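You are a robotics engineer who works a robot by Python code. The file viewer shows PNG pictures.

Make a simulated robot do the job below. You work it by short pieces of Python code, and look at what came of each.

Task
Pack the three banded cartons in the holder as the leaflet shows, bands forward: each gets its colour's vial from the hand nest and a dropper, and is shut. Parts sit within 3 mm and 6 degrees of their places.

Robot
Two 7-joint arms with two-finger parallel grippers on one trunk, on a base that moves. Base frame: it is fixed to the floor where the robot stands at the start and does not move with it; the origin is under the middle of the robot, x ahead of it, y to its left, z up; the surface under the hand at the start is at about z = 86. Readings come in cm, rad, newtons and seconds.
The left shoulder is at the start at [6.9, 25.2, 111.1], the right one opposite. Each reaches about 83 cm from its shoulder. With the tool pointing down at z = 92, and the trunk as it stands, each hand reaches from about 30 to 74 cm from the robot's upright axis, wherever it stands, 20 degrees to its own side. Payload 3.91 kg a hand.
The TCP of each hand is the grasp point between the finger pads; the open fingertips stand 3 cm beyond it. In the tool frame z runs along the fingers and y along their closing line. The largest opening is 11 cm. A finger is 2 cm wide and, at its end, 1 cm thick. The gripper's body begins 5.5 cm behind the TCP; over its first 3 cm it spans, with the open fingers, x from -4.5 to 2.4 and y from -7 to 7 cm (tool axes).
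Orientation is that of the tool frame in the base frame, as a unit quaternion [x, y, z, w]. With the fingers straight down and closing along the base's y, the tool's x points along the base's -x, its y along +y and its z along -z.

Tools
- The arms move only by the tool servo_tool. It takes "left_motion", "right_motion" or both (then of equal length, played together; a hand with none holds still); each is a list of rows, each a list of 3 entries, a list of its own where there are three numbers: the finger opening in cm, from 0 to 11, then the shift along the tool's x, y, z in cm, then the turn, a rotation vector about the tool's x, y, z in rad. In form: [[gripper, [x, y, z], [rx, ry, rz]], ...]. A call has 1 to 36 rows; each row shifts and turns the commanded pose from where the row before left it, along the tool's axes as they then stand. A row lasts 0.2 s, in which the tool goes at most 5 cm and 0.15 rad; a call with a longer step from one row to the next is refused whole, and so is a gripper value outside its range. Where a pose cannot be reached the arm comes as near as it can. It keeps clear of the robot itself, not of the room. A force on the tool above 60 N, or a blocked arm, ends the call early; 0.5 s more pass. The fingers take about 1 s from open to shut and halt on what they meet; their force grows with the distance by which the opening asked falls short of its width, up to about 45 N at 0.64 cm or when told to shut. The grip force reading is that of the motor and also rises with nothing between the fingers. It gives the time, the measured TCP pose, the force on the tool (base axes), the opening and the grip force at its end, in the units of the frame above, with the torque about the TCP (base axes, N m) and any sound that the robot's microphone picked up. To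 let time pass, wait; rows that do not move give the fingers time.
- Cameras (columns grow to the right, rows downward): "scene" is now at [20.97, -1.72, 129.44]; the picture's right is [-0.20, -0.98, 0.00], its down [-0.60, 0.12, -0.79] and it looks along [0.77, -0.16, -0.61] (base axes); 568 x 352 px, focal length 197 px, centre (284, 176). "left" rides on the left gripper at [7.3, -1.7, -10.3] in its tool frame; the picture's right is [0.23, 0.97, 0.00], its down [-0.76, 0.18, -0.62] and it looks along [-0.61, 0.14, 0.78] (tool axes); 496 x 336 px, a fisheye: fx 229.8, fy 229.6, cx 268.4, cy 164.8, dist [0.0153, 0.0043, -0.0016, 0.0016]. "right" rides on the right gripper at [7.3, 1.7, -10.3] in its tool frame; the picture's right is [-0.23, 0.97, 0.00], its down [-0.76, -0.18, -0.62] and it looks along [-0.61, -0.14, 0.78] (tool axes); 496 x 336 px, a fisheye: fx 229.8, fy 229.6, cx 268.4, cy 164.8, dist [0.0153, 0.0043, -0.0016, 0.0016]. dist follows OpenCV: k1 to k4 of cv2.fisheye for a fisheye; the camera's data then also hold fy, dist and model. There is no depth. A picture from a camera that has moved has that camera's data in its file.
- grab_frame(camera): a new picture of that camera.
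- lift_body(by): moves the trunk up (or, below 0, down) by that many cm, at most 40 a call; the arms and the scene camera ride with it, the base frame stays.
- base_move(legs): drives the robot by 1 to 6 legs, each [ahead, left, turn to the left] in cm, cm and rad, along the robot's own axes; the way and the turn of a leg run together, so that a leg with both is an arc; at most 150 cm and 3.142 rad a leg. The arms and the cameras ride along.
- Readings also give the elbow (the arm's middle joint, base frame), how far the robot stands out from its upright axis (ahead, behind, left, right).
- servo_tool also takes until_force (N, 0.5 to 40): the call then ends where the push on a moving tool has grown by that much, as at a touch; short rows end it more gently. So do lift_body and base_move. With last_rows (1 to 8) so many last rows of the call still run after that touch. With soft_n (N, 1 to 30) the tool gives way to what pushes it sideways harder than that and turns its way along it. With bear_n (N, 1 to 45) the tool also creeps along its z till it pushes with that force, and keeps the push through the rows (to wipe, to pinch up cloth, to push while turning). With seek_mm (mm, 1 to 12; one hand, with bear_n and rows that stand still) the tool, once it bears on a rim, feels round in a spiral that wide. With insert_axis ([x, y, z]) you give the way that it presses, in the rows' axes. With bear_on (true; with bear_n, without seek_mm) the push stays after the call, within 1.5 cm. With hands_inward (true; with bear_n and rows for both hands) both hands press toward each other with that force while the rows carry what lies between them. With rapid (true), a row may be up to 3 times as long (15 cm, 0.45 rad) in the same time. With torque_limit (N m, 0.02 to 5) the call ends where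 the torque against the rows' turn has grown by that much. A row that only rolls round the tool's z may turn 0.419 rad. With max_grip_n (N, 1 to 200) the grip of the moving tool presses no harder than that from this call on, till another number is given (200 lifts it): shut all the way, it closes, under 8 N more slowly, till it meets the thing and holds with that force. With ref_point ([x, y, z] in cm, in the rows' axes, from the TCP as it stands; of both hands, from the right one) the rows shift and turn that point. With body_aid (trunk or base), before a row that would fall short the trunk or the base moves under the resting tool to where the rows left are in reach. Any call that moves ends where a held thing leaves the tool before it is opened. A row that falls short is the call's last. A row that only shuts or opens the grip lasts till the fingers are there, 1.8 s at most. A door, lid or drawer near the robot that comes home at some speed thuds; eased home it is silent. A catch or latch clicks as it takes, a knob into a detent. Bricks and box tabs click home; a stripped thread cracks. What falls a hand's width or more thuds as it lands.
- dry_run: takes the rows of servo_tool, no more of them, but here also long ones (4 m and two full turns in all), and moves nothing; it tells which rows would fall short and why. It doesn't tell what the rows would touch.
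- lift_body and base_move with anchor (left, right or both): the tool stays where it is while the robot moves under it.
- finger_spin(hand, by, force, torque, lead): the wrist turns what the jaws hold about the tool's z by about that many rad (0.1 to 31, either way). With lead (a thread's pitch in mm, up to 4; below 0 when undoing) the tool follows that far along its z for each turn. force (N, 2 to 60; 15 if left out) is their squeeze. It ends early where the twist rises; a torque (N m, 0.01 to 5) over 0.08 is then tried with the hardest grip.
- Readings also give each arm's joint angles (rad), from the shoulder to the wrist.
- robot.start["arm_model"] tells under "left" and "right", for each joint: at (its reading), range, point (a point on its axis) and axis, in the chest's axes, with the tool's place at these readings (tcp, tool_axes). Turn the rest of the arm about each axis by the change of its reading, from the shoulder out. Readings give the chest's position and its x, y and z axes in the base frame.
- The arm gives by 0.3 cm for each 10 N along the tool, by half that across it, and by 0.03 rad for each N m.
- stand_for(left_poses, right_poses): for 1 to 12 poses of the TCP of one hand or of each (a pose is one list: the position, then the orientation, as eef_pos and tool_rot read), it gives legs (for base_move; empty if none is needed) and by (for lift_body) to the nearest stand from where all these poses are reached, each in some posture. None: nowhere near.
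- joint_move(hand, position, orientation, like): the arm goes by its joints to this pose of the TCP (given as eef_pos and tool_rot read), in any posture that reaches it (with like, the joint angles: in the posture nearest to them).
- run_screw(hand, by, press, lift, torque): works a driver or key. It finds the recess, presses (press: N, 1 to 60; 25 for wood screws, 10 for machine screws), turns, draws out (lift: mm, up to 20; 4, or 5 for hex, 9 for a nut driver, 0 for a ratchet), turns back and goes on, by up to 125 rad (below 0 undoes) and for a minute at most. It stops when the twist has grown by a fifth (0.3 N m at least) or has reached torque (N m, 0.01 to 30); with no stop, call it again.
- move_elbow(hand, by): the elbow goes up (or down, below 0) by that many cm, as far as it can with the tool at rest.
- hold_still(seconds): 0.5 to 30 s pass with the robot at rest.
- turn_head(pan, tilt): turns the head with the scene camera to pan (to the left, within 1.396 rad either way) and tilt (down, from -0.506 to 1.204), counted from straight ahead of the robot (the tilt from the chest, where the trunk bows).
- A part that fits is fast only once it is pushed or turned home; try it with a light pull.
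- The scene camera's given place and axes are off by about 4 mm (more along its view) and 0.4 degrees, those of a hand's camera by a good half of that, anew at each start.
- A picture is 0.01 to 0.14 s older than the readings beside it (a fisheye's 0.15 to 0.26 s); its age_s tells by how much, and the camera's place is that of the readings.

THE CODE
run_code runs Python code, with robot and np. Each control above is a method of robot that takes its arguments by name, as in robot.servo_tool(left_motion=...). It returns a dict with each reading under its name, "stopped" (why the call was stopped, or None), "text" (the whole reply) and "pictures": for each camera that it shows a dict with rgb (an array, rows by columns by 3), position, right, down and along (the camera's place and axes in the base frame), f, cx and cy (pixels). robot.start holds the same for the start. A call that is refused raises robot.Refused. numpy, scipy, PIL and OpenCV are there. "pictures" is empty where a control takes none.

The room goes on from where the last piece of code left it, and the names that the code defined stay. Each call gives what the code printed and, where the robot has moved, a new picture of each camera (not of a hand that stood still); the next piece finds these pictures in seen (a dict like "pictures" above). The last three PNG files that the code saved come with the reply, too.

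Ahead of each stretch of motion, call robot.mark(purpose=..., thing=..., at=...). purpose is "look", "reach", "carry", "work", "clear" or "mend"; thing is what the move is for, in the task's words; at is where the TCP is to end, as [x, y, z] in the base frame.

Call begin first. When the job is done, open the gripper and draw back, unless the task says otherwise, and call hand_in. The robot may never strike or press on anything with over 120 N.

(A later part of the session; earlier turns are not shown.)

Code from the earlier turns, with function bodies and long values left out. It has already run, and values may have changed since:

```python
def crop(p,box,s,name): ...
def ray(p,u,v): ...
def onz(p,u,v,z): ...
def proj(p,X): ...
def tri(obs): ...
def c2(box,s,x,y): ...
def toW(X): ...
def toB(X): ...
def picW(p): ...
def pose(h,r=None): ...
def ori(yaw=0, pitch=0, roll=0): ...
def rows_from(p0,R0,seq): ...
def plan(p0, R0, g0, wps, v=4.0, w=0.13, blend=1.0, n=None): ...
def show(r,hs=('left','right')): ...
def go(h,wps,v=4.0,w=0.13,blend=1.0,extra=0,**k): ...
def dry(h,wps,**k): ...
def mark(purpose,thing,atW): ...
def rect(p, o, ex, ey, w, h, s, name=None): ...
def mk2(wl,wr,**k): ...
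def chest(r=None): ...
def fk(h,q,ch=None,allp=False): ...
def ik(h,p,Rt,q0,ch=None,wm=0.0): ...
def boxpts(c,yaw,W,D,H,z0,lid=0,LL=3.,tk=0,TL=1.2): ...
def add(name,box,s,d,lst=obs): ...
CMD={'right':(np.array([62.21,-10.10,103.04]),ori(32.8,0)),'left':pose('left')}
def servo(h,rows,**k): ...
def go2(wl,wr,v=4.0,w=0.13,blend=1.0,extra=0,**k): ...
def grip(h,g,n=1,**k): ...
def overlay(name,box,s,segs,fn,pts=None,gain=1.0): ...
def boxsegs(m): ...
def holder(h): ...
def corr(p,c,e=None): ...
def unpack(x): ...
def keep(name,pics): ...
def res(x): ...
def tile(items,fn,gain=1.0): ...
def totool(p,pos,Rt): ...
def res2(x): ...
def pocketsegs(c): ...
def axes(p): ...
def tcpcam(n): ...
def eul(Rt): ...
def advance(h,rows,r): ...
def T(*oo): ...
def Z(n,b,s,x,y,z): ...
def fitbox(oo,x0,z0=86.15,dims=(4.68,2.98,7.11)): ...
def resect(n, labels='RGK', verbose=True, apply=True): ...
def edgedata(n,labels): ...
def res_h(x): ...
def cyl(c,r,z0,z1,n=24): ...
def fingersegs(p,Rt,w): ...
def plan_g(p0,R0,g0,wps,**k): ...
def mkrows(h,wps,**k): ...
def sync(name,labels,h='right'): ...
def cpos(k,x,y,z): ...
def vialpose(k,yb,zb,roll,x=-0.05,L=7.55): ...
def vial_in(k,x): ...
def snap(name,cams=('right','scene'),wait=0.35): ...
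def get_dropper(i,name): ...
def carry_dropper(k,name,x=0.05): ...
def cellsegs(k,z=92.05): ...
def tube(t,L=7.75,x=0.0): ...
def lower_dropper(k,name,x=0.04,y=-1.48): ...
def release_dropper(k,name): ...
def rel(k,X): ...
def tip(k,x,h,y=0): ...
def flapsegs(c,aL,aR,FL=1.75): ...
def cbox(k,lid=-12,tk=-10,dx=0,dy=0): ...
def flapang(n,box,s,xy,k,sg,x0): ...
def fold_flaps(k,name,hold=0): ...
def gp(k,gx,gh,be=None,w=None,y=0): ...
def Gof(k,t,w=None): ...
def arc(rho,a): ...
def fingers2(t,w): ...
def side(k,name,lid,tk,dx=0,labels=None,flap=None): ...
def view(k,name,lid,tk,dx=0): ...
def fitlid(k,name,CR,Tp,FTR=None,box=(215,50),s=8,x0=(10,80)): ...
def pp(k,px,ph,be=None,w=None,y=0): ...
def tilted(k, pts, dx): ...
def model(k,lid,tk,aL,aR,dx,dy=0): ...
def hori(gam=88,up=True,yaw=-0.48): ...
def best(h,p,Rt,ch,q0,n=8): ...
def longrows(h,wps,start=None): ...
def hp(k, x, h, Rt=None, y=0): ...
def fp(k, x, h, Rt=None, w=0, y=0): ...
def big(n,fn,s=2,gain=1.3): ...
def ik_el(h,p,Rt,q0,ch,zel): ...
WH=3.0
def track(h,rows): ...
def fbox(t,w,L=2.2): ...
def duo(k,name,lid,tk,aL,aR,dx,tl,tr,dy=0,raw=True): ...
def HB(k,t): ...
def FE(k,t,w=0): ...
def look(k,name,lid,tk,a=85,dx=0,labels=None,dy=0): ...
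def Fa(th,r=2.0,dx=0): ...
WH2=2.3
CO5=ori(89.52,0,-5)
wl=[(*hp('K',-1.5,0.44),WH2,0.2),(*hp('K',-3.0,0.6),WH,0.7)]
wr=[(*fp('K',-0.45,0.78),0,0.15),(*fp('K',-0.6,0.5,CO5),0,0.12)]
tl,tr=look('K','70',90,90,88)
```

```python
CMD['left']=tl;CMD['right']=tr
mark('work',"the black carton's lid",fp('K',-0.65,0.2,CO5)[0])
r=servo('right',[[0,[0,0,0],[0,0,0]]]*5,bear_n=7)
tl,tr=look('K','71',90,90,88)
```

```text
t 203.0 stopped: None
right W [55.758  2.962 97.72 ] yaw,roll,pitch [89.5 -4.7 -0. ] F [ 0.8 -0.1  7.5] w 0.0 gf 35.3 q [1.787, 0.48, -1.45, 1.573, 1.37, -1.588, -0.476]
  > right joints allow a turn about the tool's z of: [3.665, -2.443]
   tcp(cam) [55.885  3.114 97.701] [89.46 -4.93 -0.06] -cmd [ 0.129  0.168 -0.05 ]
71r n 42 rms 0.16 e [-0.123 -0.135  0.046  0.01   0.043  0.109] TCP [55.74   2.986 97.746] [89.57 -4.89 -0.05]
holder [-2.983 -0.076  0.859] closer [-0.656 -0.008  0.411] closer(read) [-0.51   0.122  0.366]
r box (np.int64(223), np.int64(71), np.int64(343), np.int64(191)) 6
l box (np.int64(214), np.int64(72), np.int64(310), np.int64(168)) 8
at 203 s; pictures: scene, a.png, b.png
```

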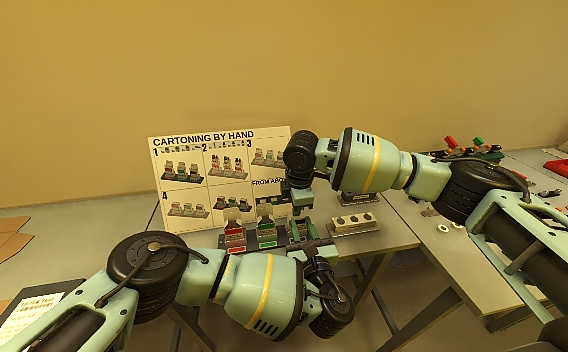

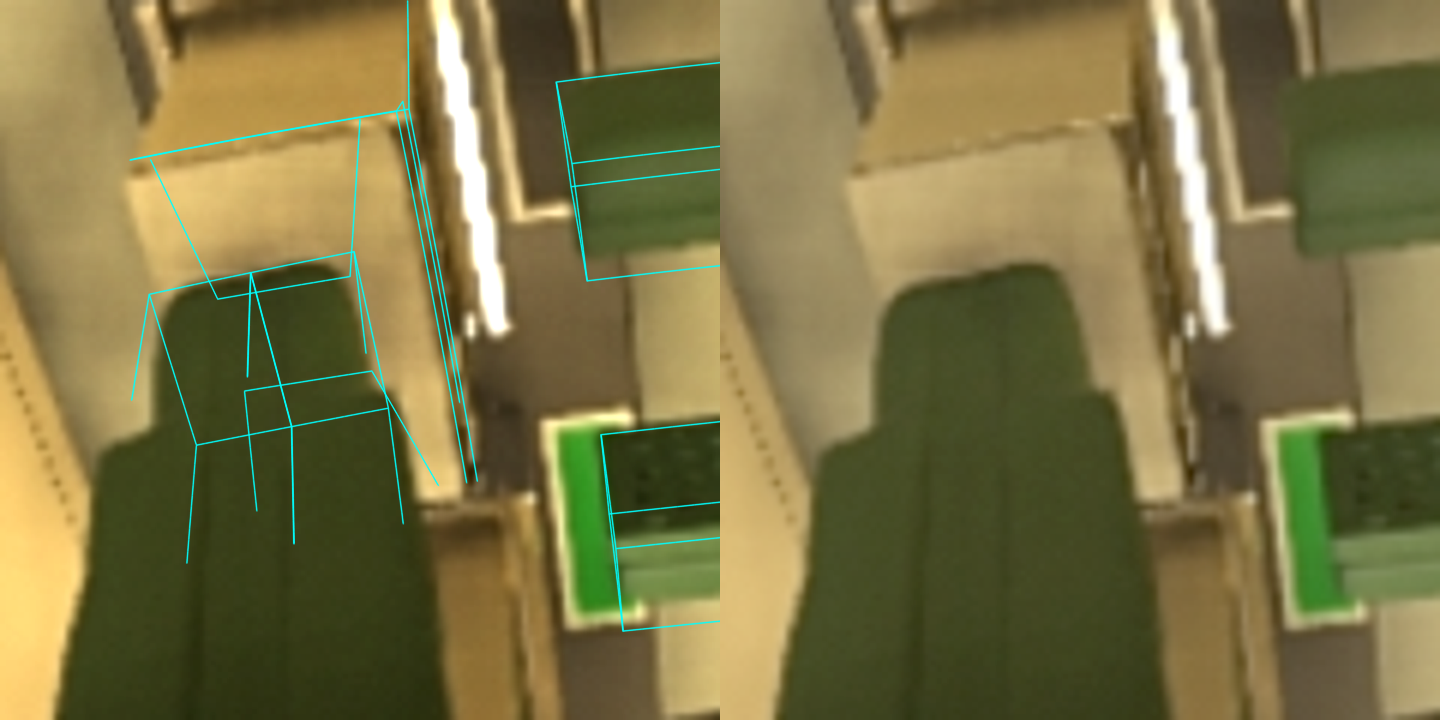

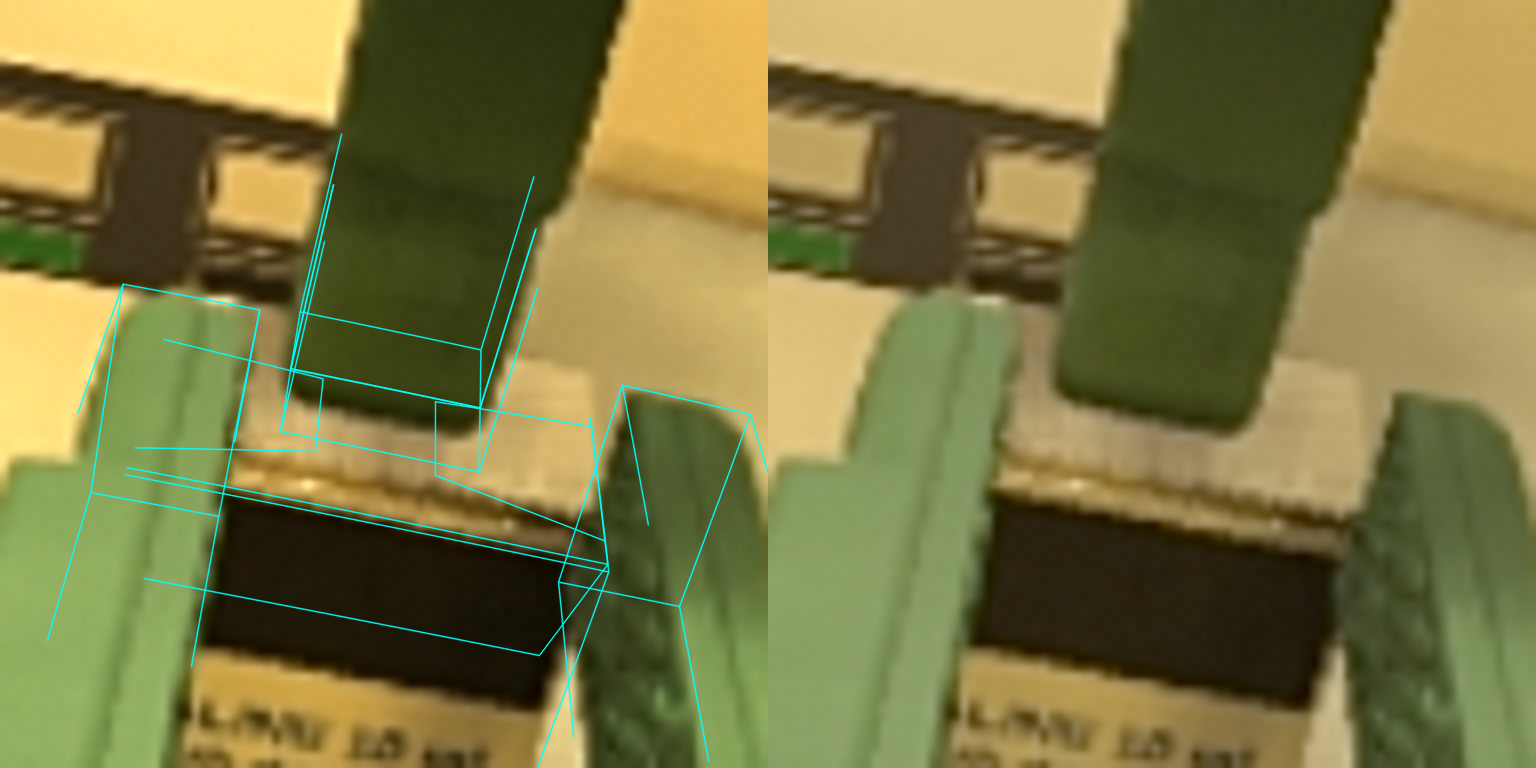

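```python
CMD['left']=tl;CMD['right']=tr
C8=ori(89.52,0,-8)
def approach(k0,k):
    wl=[(*hp(k0,-3.0,0.9),WH,0.05),(*hp(k,-3.0,1.3,y=-1.5),WH,2.5),(*hp(k,-2.4,1.3),WH,1.5)]
    wr=[(*fp(k0,-0.4,1.8,CO5),0,1.2),(*fp(k0,3.3,3.4,C8,y=3.5),0,2.5),(*fp(k,3.3,3.6,C8),0,2.5)]
    wl=wl[1:]
    mark('reach',"the %s carton's dust flaps and lid"%NM[k],wl[-1][0])
    return go2(wl,wr,blend=0.8,extra=1)
NM={'R':'red','G':'green','K':'black'}
r=approach('K','G')
print(toW(np.array(r['left_elbow'])))
tl,tr=look('G','72',-12,-10,46)
tile([('72l',(300,90,400,220),7),('72r',(240,10,340,140),7)],'c.png',1.2)
```

```text
t 204.9 stopped: None
left W [50.312 11.938 96.47 ] yaw,roll,pitch [179.3  -0.3 -88.1] F [0.5 0.3 0.2] w 3.02 gf 0.0 q [1.703, 0.04, -2.073, 1.838, -0.204, -1.874, -1.127]
right W [ 59.651  11.982 100.67 ] yaw,roll,pitch [89.5 -7.8 -0.2] F [-0.5  0.6 -0.7] w 0.0 gf 34.5 q [1.841, 0.192, -1.428, 1.269, 1.332, -1.602, -0.497]
  > left joints allow a turn about the tool's z of: [1.745, -5.061]
  > right joints allow a turn about the tool's z of: [3.665, -2.443]
   tcp(cam) [50.196 11.99  96.359] [179.46  -0.1  -88.18] -cmd [-0.052 -0.049 -0.295]
   tcp(cam) [ 59.746  12.09  100.618] [89.49 -7.86  0.17] -cmd [ 0.144  0.129 -0.359]
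[ 38.617  39.321 110.48 ]
72r n 54 rms 0.51 e [-0.169 -0.127 -0.05  -0.046  0.038  0.068] TCP [ 59.562  11.958 100.559] [89.57 -7.82  0.12]
holder [-2.448 -0.05   1.014] closer [3.25  0.002 3.185] closer(read) [3.435 0.139 3.243]
r box (np.int64(279), np.int64(45), np.int64(399), np.int64(165)) 6
l box (np.int64(214), np.int64(77), np.int64(310), np.int64(173)) 8
at 205 s; pictures: scene, right, left, a.png, b.png, c.png
```

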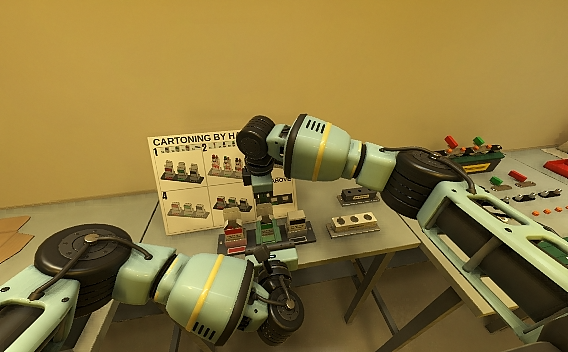

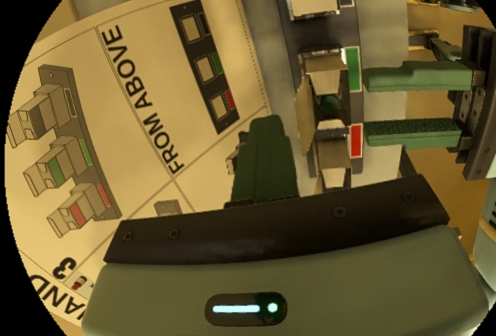

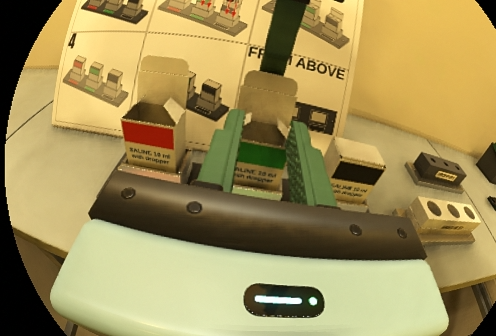

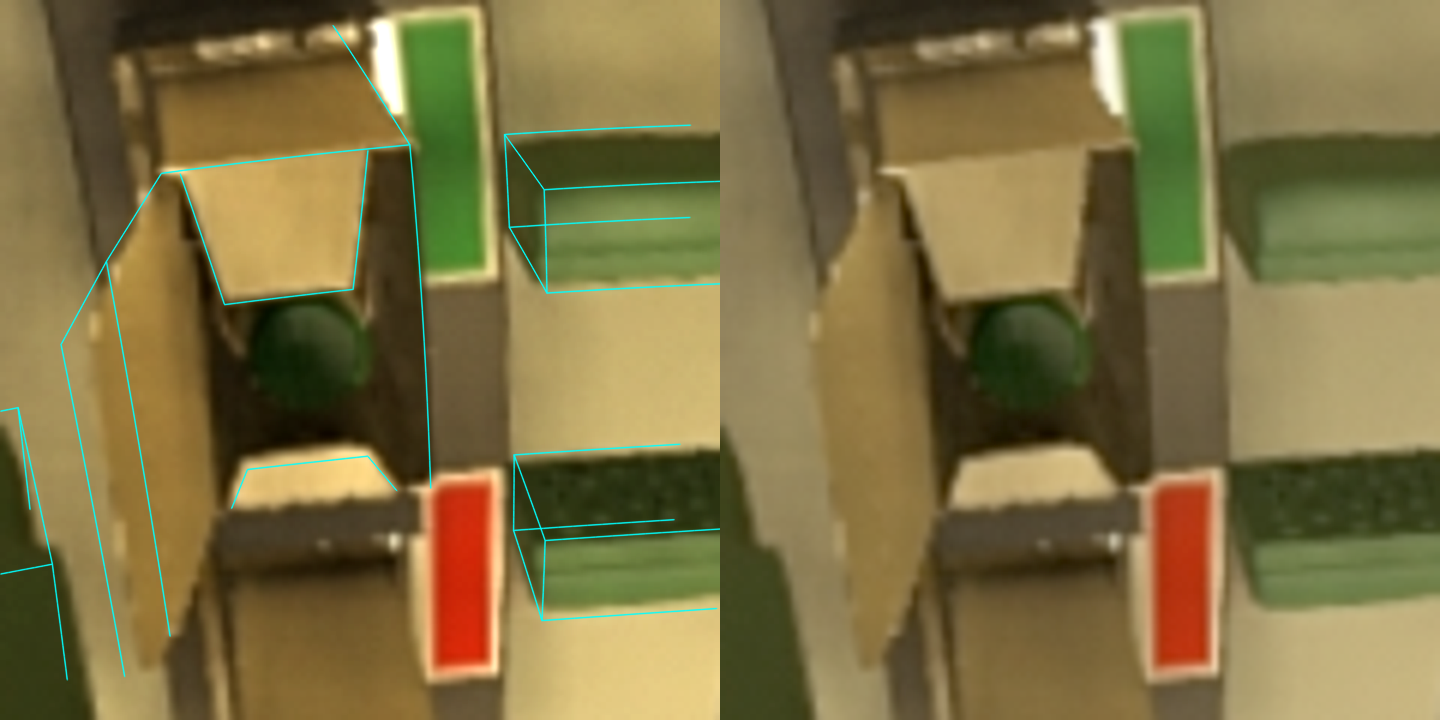

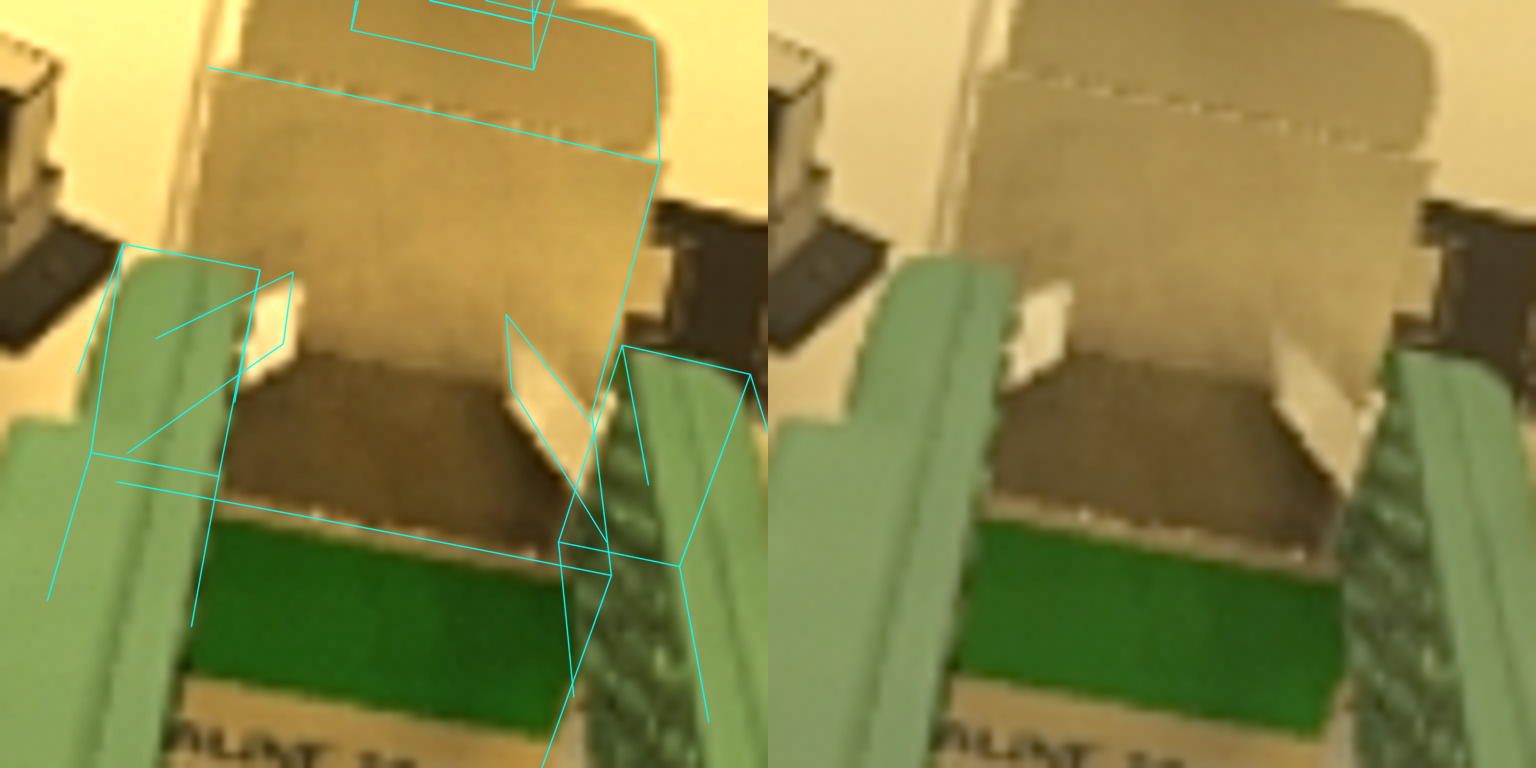

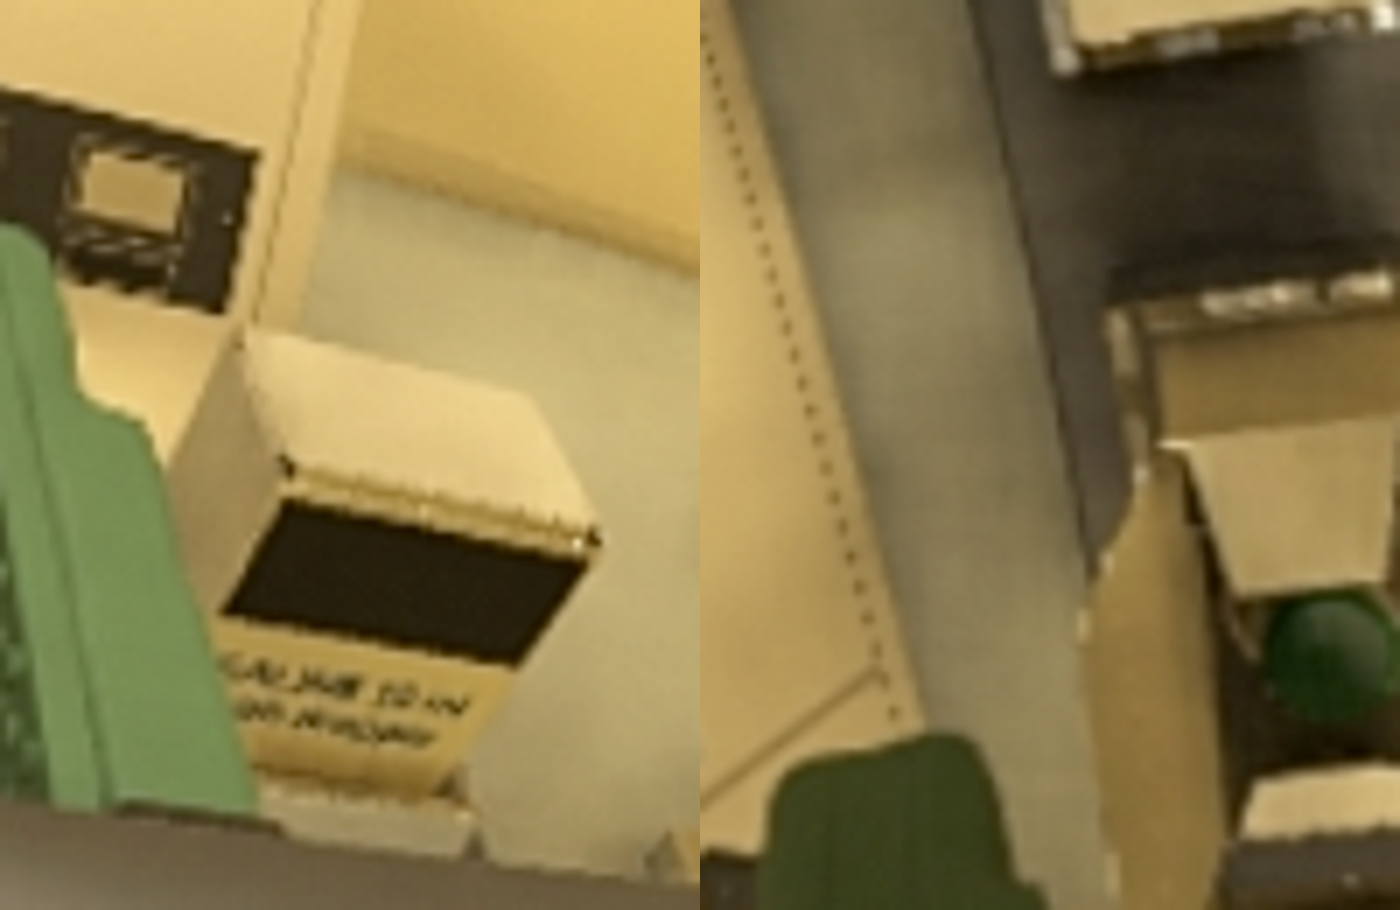

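```python
def hold_flaps(k):
    mark('work',"the %s carton's dust flaps"%NM[k],hp(k,-0.2,0.3)[0])
    wl=[(*hp(k,-1.6,1.25),WH,0.8),(*hp(k,-0.6,1.2),WH,0.6),(*hp(k,-0.38,0.75),WH,0.35),(*hp(k,-0.35,0.12),WH,0.2)]
    wr=[(*fp(k,2.3,3.7,C8),0,0.4),(*fp(k,1.0,3.75,C8),0,0.4)]
    return go2(wl,wr,blend=0.6,extra=1,until_force=3)
CMD['left']=tl;CMD['right']=tr
r=hold_flaps('G')
tl,tr=look('G','73',8,0,80)
```

```text
t 207.1 stopped: None
left W [52.539 12.078 95.65 ] yaw,roll,pitch [179.3   0.  -87.8] F [ 1.  -0.1  0.7] w 3.02 gf 0.1 q [1.705, 0.042, -2.08, 1.766, -0.194, -1.801, -1.1]
right W [ 57.518  12.08  101.19 ] yaw,roll,pitch [89.6 -8.  -0.1] F [ 0.  -0.4 -0.2] w 0.0 gf 34.7 q [1.852, 0.227, -1.442, 1.382, 1.351, -1.611, -0.419]
  > left joints allow a turn about the tool's z of: [1.745, -5.061]
  > right joints allow a turn about the tool's z of: [3.491, -2.618]
  > heard: thud, thud
   tcp(cam) [52.387 12.054 95.634] [179.5    0.09 -87.77] -cmd [0.089 0.032 0.16 ]
   tcp(cam) [ 57.523  12.063 101.332] [89.47 -8.03  0.04] -cmd [0.22  0.083 0.205]
73r n 32 rms 0.85 e [-0.09  -0.013 -0.087 -0.032  0.038  0.094] TCP [ 57.415  12.05  101.239] [89.57 -7.99  0.01]
holder [-0.266  0.03   0.268] closer [1.111 0.071 3.863] closer(read) [1.221 0.088 3.955]
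r box (np.int64(249), np.int64(43), np.int64(369), np.int64(163)) 6
l box (np.int64(217), np.int64(85), np.int64(313), np.int64(181)) 8
at 207 s; pictures: scene, right, left, a.png, b.png
```

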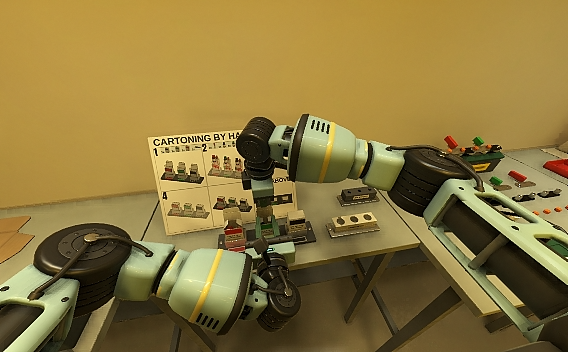

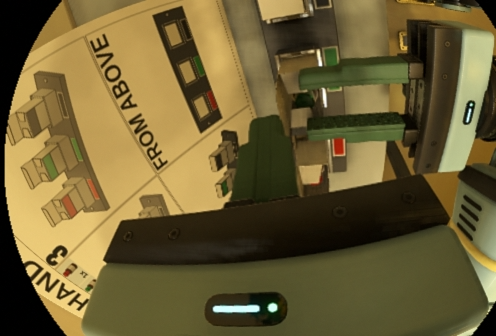

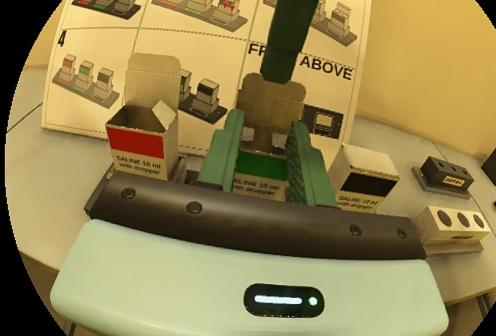

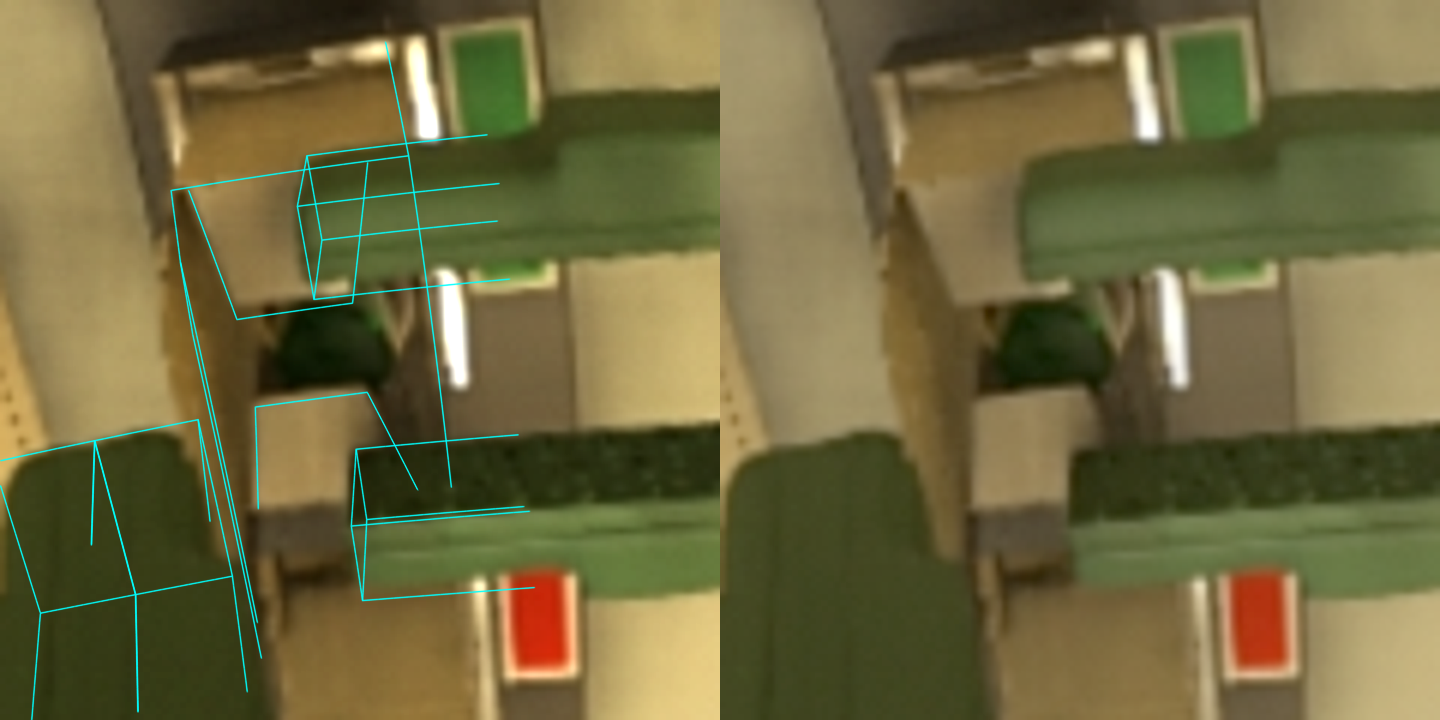

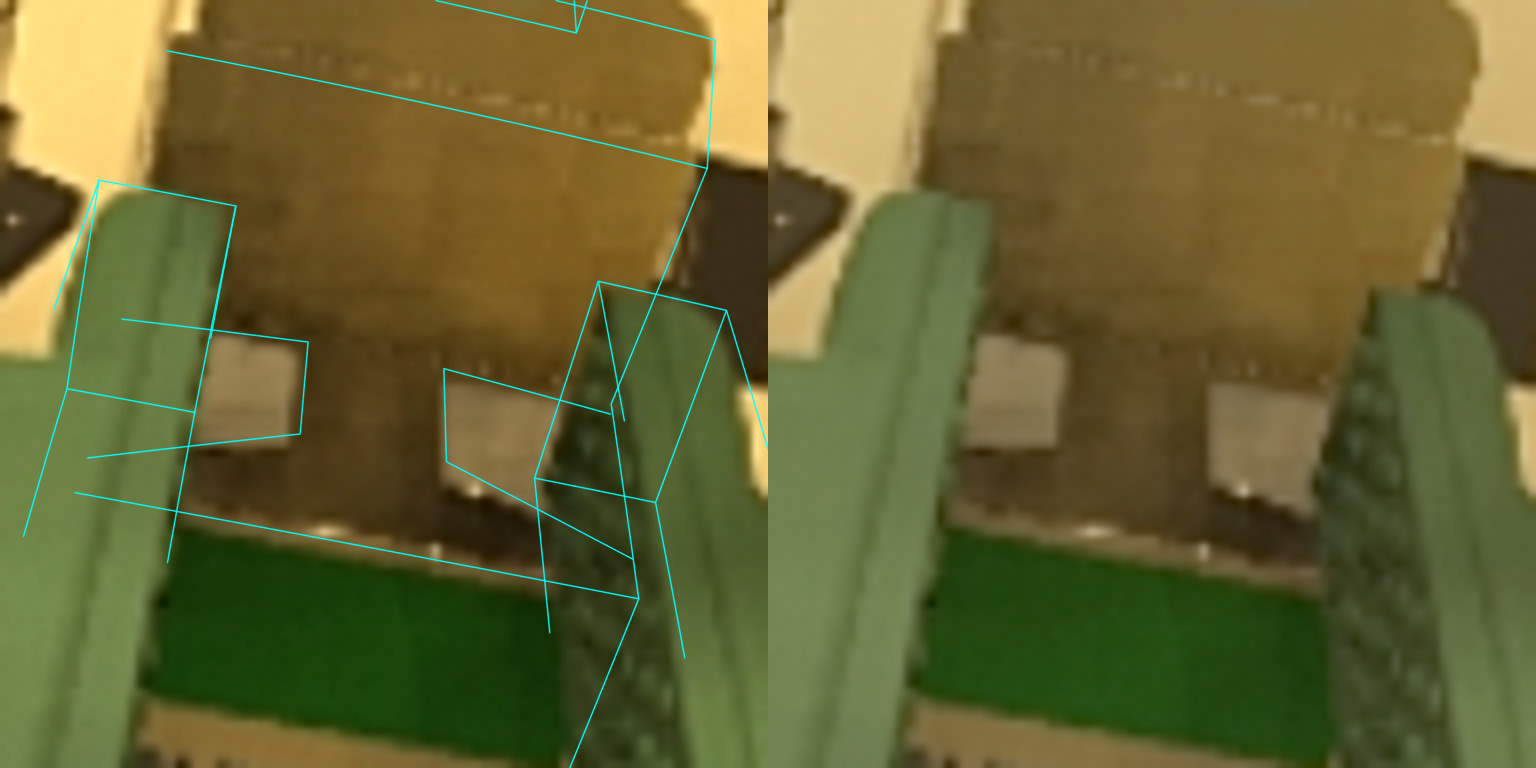

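```python
def swing(k):
    mark('work',"the %s carton's lid and tuck"%NM[k],fp(k,-1.0,2.42,C8)[0])
    wr=[(*fp(k,0.3,3.58,C8),0,0.5),(*fp(k,-0.6,3.08,C8),0,0.4),(*fp(k,-0.92,2.76,C8),0,0.25),(*fp(k,-1.02,2.42,C8),0,0.15)]
    return go('right',wr,blend=0.4,extra=1,until_force=2.5)
CMD['left']=tl;CMD['right']=tr
r=swing('G')
tl,tr=look('G','74',38,52,87)
```

```text
t 209.6 stopped: stopped in row 10 (right hand): the force on the tool changed by as much as was asked; the commanded pose now lies on the row's line, as far along as the tool got
right W [55.318 11.854 99.85 ] yaw,roll,pitch [89.6 -8.  -0.1] F [ 0.1 -0.3  0.1] w 0.0 gf 34.4 q [1.824, 0.264, -1.45, 1.489, 1.332, -1.611, -0.349]
  > right joints allow a turn about the tool's z of: [3.491, -2.618]
  > stopped in row 10 (right hand): the force on the tool changed by as much as was asked; the commanded pose now lies on the row's line, as far along as the tool got
   tcp(cam) [55.278 12.008 99.836] [89.62 -7.98  0.1 ] -cmd [0. 0. 0.]
74r n 29 rms 0.08 e [-0.045 -0.109  0.019 -0.028  0.024  0.025] TCP [55.226 11.895 99.851] [89.65 -7.95  0.07]
holder [-0.312  0.021  0.276] closer [-1.079 -0.1    2.474] closer(read) [-1.026  0.015  2.46 ]
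r box (np.int64(219), np.int64(57), np.int64(339), np.int64(177)) 6
l box (np.int64(216), np.int64(85), np.int64(312), np.int64(181)) 8
at 210 s; pictures: scene, right, a.png, b.png
```

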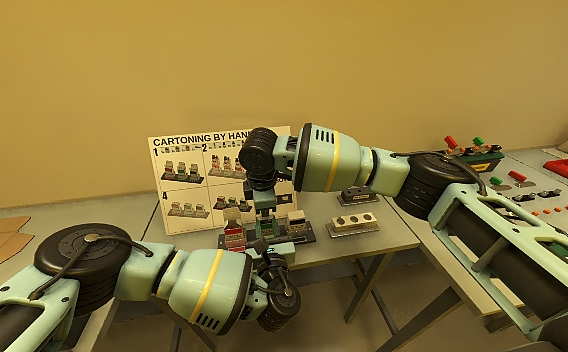

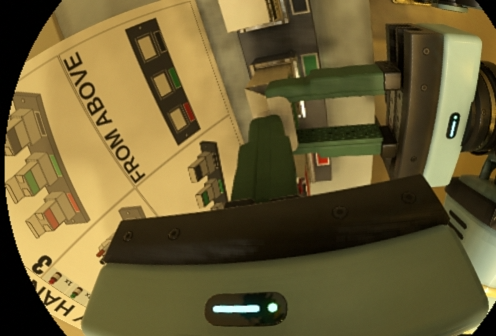

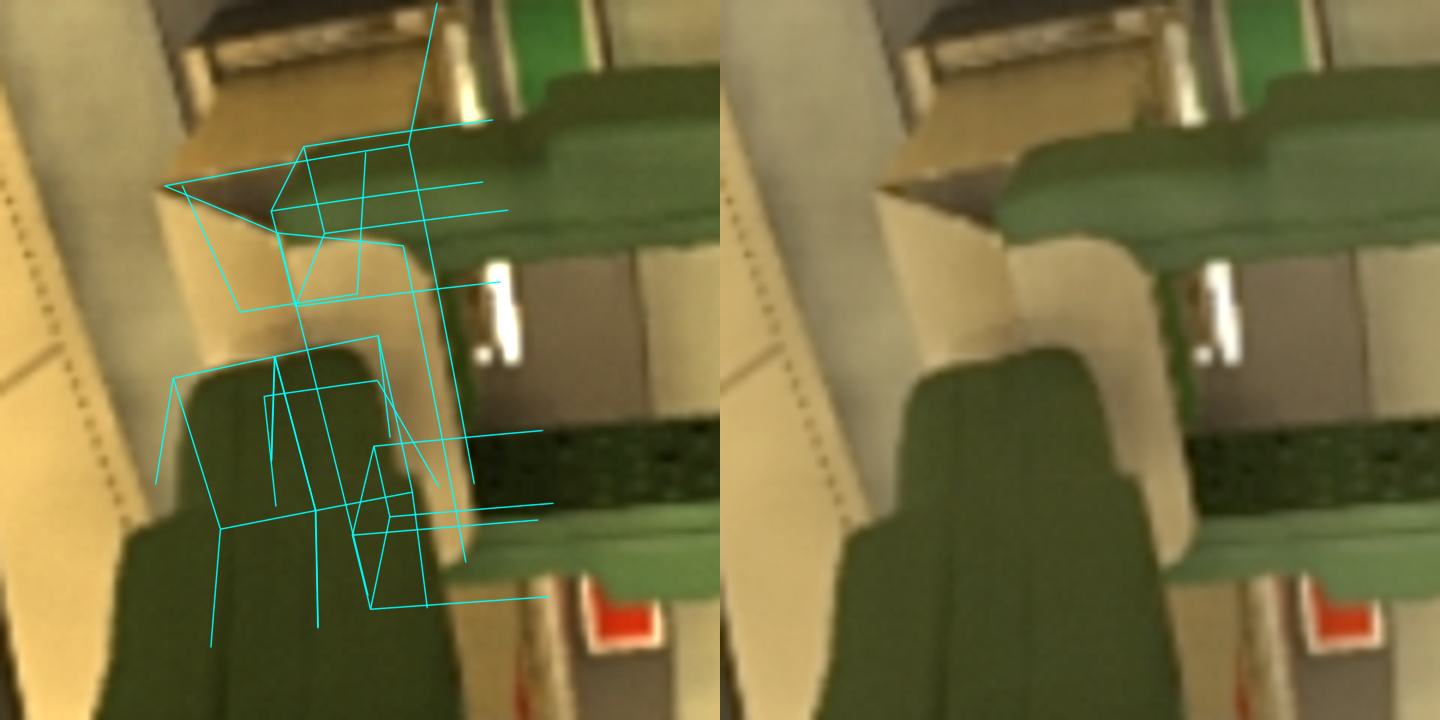

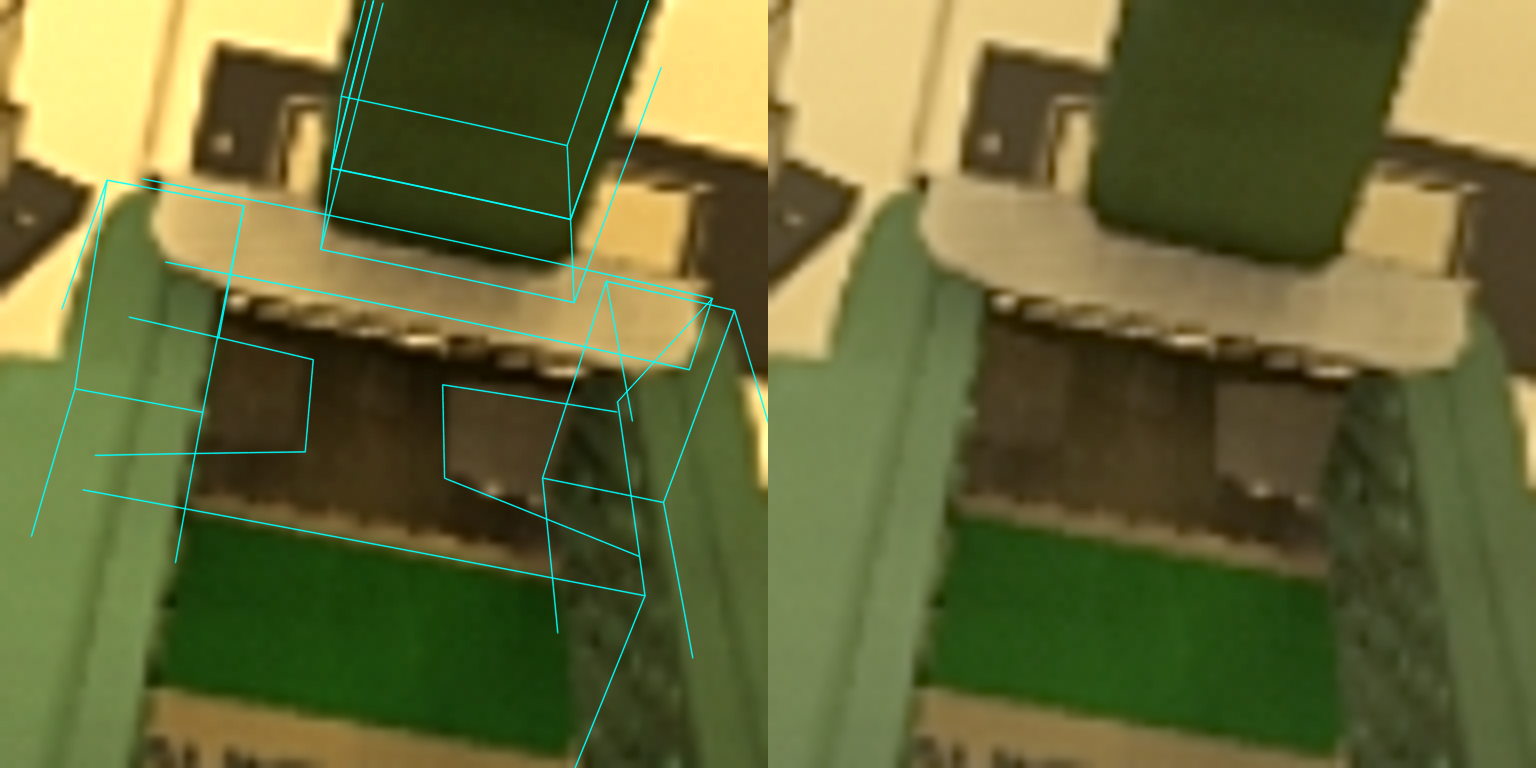

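```python
def hand_over(k):
    mark('work',"the %s carton's lid"%NM[k],fp(k,*Fa(52),C8)[0])
    r=go('right',[(*fp(k,-0.5,2.66,C8),0,0.5),(*fp(k,0.15,2.55,C8),0,0.5),(*fp(k,0.32,2.1,C8),0,0.4),(*fp(k,*Fa(38),C8),0,0.2)],blend=0.4,until_force=3.5)
    if r['stopped']: return r
    wl=[(*hp(k,-0.8,0.33),WH,0.2),(*hp(k,-2.1,0.35),WH,0.7),(*hp(k,-2.55,1.1),WH,0.7)]
    wr=[(*fp(k,*Fa(42),C8),0,0.07),(*fp(k,*Fa(43),C8),0,0.012)]
    r=go2(wl,wr,blend=0.4,until_force=3.5)
    if r['stopped']: return r
    return go('right',[(*fp(k,*Fa(52),C8),0,0.12)],blend=0.3,extra=1,until_force=2.5)
CMD['left']=tl;CMD['right']=tr
r=hand_over('G')
tl,tr=look('G','75',52,48,76)
```

```text
t 210.7 stopped: stopped in row 3 (right hand): the force on the tool changed by as much as was asked; the commanded pose now lies on the row's line, as far along as the tool got
right W [ 55.783  12.008 100.16 ] yaw,roll,pitch [89.6 -8.  -0.1] F [0.2 0.3 0.8] w 0.0 gf 35.0 q [1.827, 0.253, -1.445, 1.466, 1.333, -1.613, -0.365]
  > right joints allow a turn about the tool's z of: [3.491, -2.618]
  > stopped in row 3 (right hand): the force on the tool changed by as much as was asked; the commanded pose now lies on the row's line, as far along as the tool got
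   tcp(cam) [ 55.826  12.178 100.298] [89.53 -8.    0.11] -cmd [0. 0. 0.]
75r n 30 rms 0.18 e [-0.076 -0.206 -0.086 -0.055  0.036  0.05 ] TCP [ 55.735  11.975 100.204] [89.59 -7.97  0.05]
holder [-0.271  0.024  0.312] closer [-0.569 -0.016  2.827] closer(read) [-0.481  0.201  2.922]
r box (np.int64(226), np.int64(53), np.int64(346), np.int64(173)) 6
l box (np.int64(216), np.int64(86), np.int64(312), np.int64(182)) 8
at 211 s; pictures: scene, right, a.png, b.png
```

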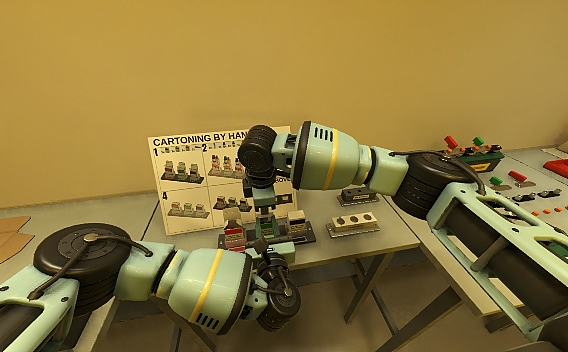

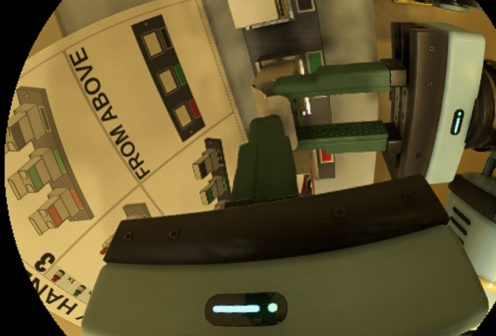

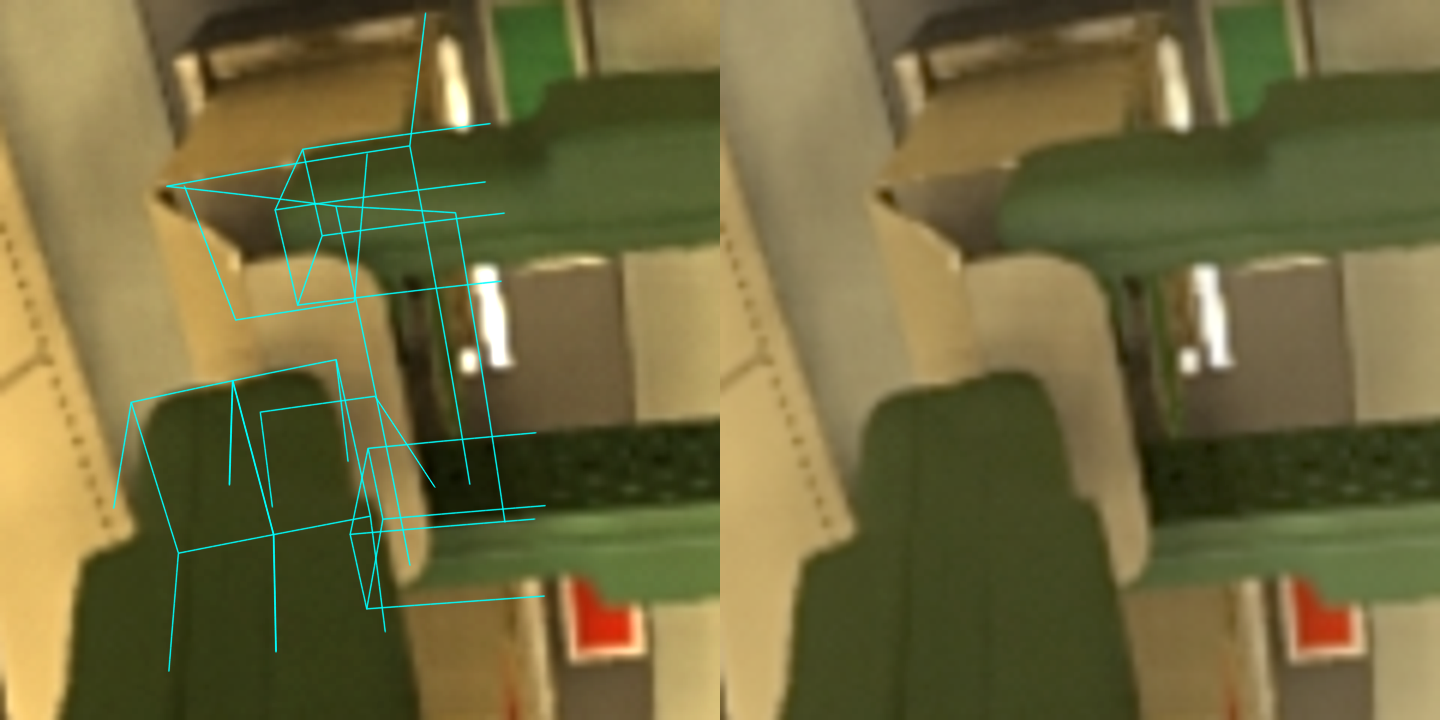

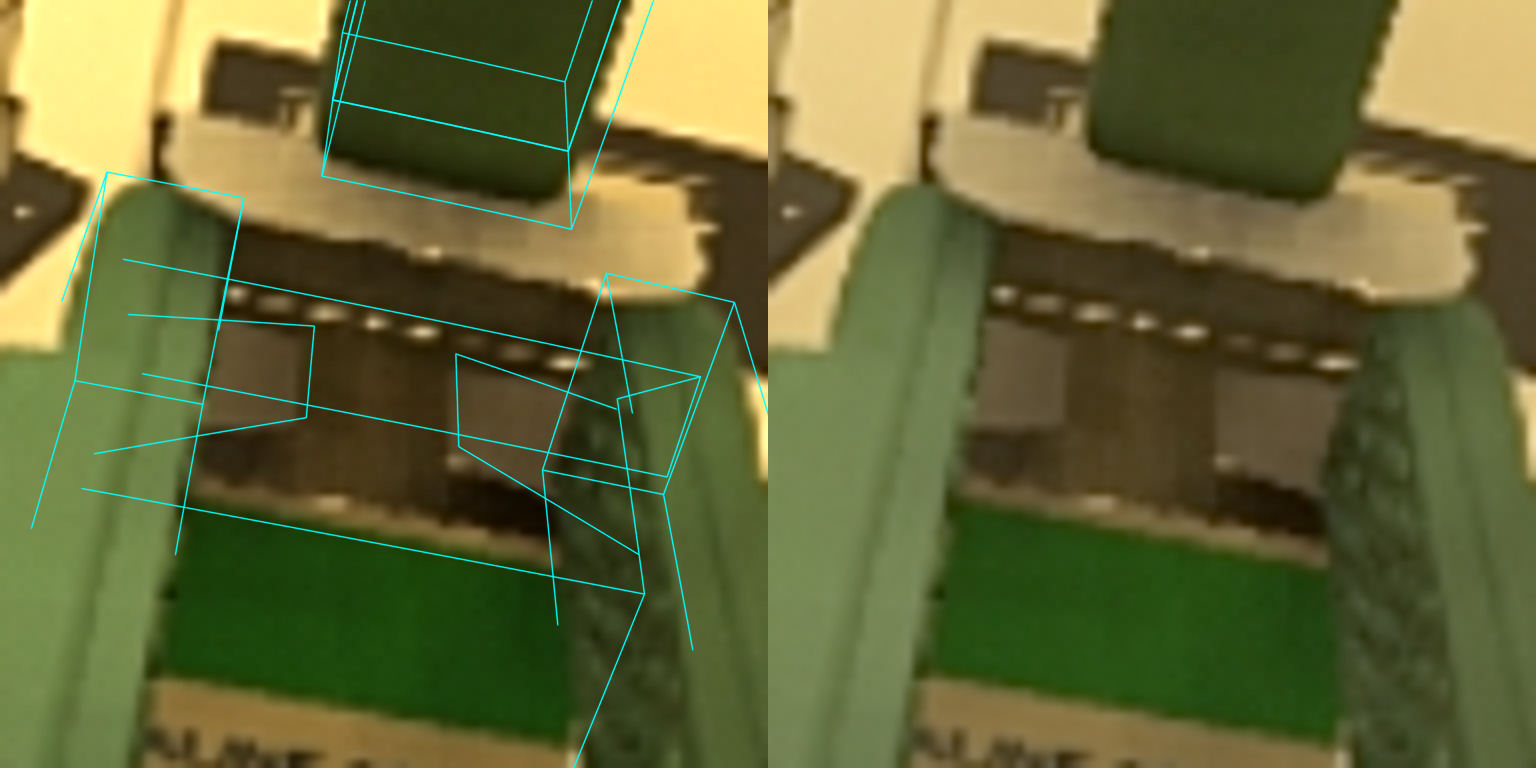

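```python
def behind(k,first):
    mark('work',"the %s carton's lid"%NM[k],fp(k,*Fa(38),C8)[0])
    wr=[(*fp(k,x,h,C8),0,v) for x,h,v in first+[(1.1,3.25,0.6),(1.3,2.6,0.6),(*Fa(18),0.5),(*Fa(29),0.35),(*Fa(38),0.2)]]
    return go('right',wr,blend=0.4,extra=1,until_force=3.5)
CMD['left']=tl;CMD['right']=tr
r=behind('G',[(-0.3,3.3,0.5),(0.3,3.45,0.6)])
tl,tr=look('G','76',38,52,85)
```

```text
t 213.6 stopped: None
right W [56.559 12.037 99.16 ] yaw,roll,pitch [89.6 -8.  -0.1] F [-0.9  0.1  0.7] w 0.0 gf 35.2 q [1.81, 0.243, -1.447, 1.426, 1.314, -1.597, -0.391]
  > right joints allow a turn about the tool's z of: [3.665, -2.618]
   tcp(cam) [56.634 12.124 99.248] [89.5  -8.07  0.15] -cmd [0.078 0.138 0.107]
76r n 21 rms 0.8 e [-0.086 -0.166 -0.061 -0.067  0.035  0.035] TCP [56.537 11.949 99.177] [89.54 -8.04  0.08]
holder [-0.267  0.041  0.297] closer [ 0.237 -0.034  1.8  ] closer(read) [0.334 0.146 1.87 ]
r box (np.int64(237), np.int64(59), np.int64(357), np.int64(179)) 6
l box (np.int64(217), np.int64(85), np.int64(313), np.int64(181)) 8
at 214 s; pictures: scene, right, a.png, b.png
```

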